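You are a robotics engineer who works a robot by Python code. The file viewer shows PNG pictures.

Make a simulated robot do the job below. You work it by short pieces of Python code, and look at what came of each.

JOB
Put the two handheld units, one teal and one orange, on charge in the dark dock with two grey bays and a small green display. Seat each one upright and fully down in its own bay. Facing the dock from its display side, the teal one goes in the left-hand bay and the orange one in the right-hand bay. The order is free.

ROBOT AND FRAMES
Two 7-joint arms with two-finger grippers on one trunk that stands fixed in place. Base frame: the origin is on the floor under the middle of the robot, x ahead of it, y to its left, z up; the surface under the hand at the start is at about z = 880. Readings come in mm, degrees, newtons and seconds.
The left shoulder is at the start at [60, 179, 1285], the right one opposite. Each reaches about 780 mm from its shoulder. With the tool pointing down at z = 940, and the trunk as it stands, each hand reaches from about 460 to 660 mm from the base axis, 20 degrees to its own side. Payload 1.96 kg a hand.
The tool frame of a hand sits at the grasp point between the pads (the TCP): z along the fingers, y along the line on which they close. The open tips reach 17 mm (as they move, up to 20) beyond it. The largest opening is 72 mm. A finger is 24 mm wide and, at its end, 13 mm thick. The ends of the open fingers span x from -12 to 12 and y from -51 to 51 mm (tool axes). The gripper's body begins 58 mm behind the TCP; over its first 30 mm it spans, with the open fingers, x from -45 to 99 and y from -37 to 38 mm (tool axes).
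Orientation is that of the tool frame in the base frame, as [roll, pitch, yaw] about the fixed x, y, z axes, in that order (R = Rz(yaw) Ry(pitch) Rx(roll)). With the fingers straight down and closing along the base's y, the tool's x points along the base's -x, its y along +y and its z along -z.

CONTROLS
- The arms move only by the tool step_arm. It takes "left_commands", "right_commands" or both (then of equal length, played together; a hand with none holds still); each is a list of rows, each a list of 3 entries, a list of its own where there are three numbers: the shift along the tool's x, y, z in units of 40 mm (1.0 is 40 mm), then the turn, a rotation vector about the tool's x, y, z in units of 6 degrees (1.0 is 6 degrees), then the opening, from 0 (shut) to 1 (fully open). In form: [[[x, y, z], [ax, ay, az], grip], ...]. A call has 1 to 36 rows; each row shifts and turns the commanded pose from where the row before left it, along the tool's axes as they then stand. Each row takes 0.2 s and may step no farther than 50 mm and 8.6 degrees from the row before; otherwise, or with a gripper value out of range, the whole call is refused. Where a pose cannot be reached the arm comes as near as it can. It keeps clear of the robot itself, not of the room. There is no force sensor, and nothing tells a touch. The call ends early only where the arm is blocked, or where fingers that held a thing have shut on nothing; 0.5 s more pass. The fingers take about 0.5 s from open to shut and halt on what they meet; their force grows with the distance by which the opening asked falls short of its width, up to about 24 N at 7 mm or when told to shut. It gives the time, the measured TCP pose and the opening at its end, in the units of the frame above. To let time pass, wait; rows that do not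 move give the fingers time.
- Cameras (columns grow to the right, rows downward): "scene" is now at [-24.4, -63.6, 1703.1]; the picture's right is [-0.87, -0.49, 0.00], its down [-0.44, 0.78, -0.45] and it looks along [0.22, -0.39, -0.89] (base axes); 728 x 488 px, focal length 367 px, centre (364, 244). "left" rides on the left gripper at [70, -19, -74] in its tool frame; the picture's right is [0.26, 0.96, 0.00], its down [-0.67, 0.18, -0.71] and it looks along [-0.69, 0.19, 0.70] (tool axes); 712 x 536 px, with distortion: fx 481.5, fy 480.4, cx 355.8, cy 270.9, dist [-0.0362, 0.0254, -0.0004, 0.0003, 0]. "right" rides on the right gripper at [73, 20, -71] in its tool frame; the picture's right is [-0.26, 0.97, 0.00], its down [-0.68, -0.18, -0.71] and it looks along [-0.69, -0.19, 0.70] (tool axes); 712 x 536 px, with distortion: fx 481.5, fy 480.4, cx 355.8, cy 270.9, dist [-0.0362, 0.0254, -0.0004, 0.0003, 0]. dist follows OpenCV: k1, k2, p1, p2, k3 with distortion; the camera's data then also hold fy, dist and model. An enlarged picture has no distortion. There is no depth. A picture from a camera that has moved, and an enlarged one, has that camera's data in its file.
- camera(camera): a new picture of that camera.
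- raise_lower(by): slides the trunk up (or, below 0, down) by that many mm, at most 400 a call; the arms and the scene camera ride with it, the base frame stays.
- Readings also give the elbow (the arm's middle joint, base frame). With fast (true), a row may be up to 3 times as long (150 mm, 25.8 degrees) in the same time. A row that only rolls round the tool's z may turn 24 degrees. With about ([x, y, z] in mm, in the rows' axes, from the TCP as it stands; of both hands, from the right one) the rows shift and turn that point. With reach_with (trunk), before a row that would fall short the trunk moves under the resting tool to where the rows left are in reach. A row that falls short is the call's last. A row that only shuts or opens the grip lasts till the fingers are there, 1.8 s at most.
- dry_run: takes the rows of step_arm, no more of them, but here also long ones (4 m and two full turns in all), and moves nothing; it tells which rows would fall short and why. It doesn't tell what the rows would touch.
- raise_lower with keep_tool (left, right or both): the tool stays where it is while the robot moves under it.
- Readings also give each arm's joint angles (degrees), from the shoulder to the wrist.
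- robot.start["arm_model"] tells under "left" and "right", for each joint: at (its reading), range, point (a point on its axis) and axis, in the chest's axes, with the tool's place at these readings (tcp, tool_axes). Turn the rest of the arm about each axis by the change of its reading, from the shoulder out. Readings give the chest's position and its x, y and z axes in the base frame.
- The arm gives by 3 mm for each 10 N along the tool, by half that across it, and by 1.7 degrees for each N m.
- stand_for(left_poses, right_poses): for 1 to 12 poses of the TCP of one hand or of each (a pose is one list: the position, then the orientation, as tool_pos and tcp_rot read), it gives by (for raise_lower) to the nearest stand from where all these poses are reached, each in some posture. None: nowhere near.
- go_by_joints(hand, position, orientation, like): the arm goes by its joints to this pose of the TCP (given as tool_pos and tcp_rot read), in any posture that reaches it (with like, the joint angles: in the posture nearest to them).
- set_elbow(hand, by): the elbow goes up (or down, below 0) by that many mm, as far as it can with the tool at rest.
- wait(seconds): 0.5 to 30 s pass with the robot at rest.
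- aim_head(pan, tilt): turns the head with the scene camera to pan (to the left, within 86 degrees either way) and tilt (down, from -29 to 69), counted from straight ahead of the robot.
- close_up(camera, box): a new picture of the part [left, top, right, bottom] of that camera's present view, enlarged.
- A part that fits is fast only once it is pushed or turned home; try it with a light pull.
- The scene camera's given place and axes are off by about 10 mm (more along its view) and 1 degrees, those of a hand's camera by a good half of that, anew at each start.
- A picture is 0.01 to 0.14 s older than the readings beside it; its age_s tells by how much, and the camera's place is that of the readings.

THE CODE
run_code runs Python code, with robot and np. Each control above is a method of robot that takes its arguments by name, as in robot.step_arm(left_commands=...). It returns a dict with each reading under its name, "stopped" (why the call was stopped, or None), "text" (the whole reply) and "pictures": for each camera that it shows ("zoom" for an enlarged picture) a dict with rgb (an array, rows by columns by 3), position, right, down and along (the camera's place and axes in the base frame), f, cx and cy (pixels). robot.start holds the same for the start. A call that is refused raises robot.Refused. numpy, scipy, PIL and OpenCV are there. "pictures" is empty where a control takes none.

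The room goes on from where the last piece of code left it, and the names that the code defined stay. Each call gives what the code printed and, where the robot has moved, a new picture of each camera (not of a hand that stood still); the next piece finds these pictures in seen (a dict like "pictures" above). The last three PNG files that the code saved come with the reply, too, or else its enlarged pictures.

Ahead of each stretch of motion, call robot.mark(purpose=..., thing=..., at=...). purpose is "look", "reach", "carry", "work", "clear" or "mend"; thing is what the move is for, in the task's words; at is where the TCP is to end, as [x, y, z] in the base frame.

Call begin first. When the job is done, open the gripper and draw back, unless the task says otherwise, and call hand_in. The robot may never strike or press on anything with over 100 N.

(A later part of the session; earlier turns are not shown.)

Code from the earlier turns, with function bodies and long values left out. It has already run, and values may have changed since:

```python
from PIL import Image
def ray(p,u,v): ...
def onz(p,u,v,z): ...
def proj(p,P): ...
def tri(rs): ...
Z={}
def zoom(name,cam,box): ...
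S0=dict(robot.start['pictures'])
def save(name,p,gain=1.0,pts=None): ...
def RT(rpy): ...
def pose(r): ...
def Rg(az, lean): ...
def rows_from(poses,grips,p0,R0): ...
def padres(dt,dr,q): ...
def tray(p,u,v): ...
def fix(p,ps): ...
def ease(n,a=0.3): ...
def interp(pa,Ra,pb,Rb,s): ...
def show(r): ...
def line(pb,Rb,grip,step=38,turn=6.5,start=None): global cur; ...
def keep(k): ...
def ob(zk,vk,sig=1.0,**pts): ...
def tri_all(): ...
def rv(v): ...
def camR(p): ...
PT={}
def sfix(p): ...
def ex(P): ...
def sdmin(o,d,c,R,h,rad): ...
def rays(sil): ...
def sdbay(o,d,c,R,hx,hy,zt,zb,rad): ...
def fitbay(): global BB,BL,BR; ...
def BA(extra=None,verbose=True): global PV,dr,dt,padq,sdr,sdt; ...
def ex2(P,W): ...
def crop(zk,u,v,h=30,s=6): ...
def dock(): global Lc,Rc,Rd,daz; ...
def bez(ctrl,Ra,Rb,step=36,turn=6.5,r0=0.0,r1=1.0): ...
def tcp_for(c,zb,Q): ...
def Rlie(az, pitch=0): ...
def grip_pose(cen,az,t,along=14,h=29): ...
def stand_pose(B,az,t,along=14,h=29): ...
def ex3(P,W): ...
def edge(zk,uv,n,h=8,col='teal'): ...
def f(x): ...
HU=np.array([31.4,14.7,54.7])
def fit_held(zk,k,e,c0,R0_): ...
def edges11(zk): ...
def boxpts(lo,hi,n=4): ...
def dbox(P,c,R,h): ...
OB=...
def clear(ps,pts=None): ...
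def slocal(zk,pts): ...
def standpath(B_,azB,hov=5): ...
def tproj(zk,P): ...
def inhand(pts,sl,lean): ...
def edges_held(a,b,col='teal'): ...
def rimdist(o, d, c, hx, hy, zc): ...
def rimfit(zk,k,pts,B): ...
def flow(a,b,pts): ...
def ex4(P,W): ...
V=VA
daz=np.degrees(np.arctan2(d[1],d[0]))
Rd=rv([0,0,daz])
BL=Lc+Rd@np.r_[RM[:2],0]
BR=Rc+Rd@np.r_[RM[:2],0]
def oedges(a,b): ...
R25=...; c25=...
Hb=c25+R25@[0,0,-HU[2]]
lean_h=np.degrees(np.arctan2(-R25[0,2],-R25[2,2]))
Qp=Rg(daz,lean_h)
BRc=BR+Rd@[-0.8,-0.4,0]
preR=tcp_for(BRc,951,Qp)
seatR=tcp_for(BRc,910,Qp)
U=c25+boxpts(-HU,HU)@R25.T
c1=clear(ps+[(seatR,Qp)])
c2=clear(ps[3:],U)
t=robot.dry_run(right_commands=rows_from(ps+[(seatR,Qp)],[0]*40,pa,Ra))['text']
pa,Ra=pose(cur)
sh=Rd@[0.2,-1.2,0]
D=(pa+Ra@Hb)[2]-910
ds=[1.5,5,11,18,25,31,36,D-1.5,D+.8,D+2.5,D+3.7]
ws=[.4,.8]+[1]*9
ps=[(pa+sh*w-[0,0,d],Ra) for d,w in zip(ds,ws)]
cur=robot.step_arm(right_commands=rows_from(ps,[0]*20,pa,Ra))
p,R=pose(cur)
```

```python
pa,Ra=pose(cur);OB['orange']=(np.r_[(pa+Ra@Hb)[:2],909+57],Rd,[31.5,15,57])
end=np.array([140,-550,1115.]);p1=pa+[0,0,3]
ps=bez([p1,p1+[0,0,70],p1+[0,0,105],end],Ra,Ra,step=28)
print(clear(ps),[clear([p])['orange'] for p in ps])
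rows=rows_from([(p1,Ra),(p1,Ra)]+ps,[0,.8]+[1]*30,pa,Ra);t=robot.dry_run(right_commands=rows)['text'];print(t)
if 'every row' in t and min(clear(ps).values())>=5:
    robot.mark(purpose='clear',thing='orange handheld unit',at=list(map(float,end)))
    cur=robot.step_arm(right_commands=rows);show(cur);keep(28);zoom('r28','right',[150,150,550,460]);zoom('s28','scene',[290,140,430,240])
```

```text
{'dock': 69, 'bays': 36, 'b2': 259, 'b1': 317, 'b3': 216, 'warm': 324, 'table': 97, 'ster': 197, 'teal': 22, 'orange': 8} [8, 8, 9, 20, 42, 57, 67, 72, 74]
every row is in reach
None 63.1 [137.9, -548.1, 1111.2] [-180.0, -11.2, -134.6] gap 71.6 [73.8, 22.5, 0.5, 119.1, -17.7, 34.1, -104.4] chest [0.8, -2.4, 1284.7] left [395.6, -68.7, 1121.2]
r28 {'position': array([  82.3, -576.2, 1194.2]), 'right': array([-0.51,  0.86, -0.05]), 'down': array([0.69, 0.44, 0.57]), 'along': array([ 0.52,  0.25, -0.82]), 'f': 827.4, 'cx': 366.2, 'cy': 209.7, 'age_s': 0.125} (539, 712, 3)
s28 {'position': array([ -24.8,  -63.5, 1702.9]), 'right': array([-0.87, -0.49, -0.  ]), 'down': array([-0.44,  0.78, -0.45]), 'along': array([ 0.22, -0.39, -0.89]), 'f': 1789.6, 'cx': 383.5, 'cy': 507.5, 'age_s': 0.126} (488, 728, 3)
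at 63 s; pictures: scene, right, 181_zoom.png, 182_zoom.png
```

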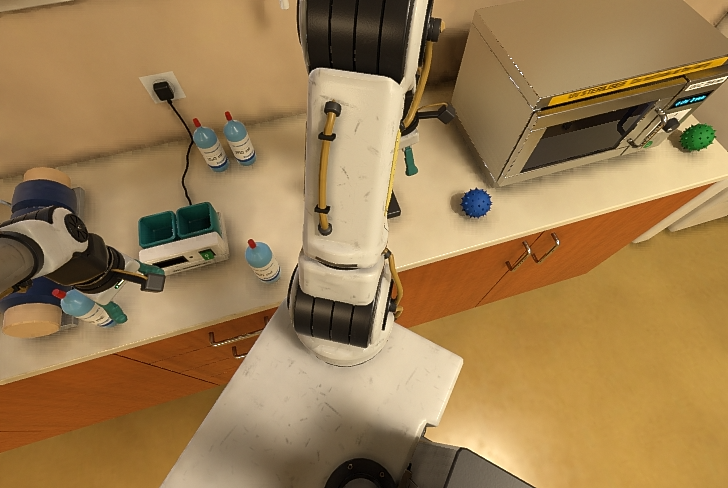

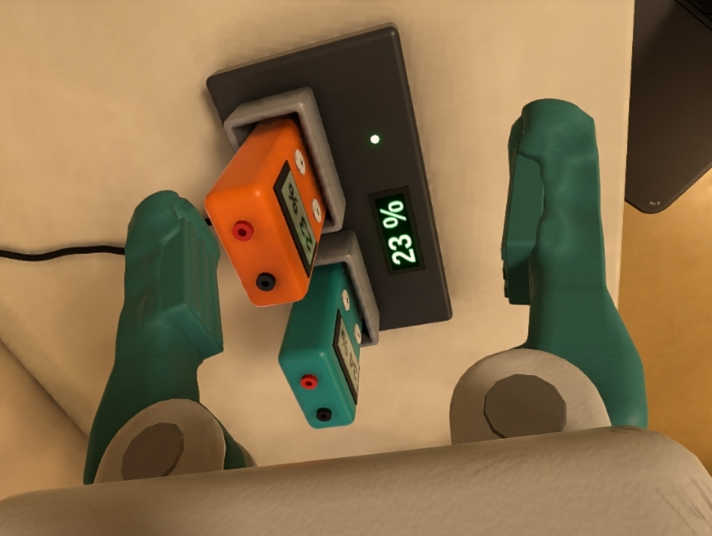

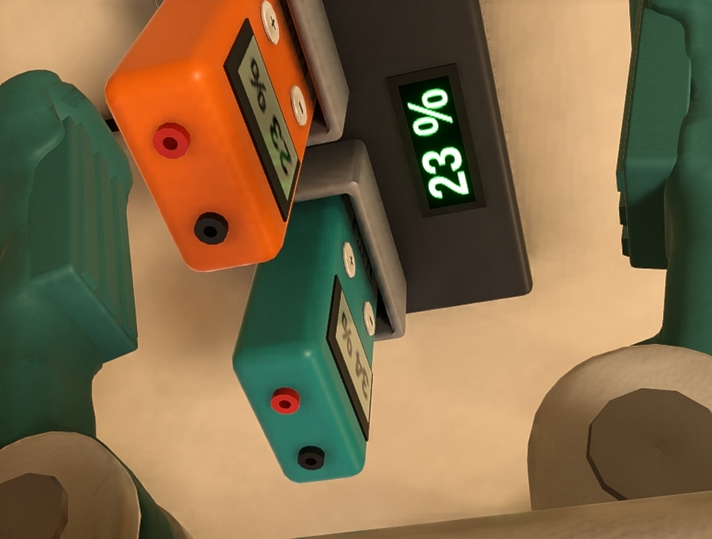

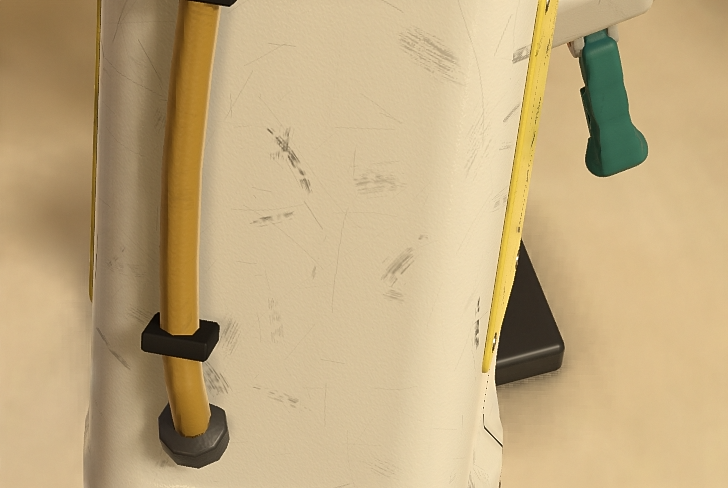

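```python
robot.wait(seconds=2)
zoom('rf','right',[190,120,450,440])
c=fix(Z['r28'],V[28]['pose'])
for n,B,a,b in(('orange',BR,(169.5,142),(210.5,230)),('teal',BL,(284.5,403.5),(310.5,460.5))):
    a,b=onz(c,*a,1022.5),onz(c,*b,1022.5);print(n,Rd.T@((a+b)/2-B),np.linalg.norm(a-b),np.degrees(np.arctan2(*(b-a)[1::-1])))
now=robot.camera(camera='scene')['pictures']['scene']['rgb']
Image.fromarray(((now.astype(float)+S0['scene']['rgb'])/2).astype(np.uint8)).save('blend.png')
Image.fromarray(np.rot90(Z['rf']['rgb'],-1)).save('final.png')
```

```text
rf {'position': array([  81.9, -576.2, 1194. ]), 'right': array([-0.51,  0.86, -0.05]), 'down': array([0.69, 0.44, 0.57]), 'along': array([ 0.52,  0.26, -0.82]), 'f': 803.1, 'cx': 416.4, 'cy': 253.8, 'age_s': 0.132} (539, 712, 3)
orange [  0.21  -0.63 111.64] 28.085948401621263 45.921137587400445
teal [ -2.97  -1.43 111.64] 27.93760223865737 45.295060425997384
at 65 s; pictures: scene, blend.png, final.png
```

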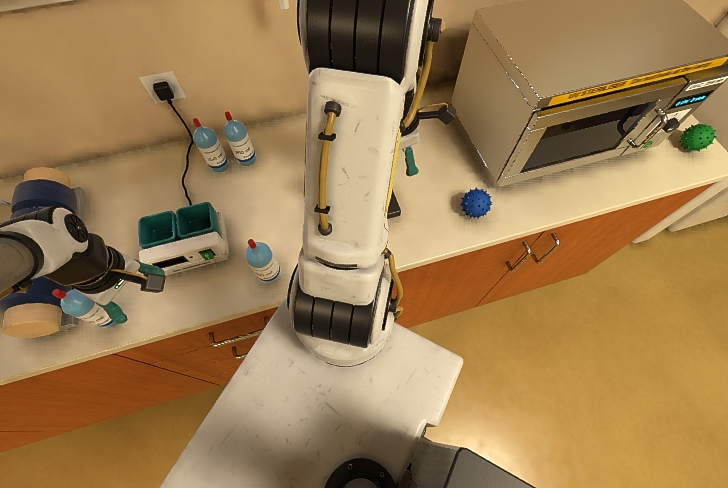

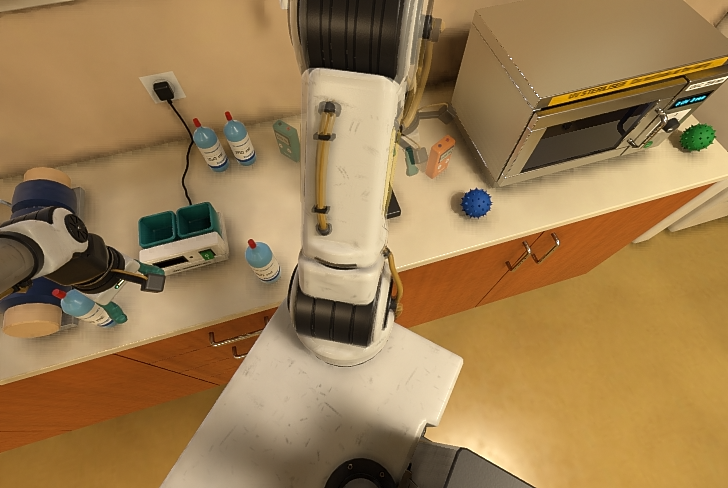

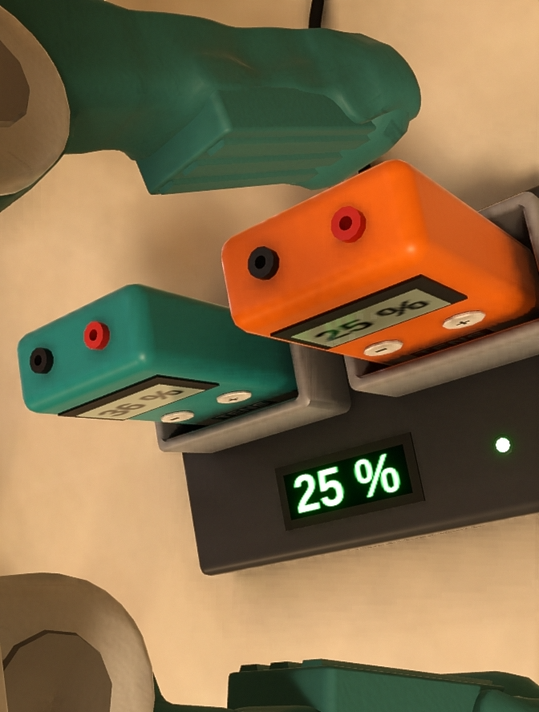

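Request:
hand_in()

```text
Handed in.
```

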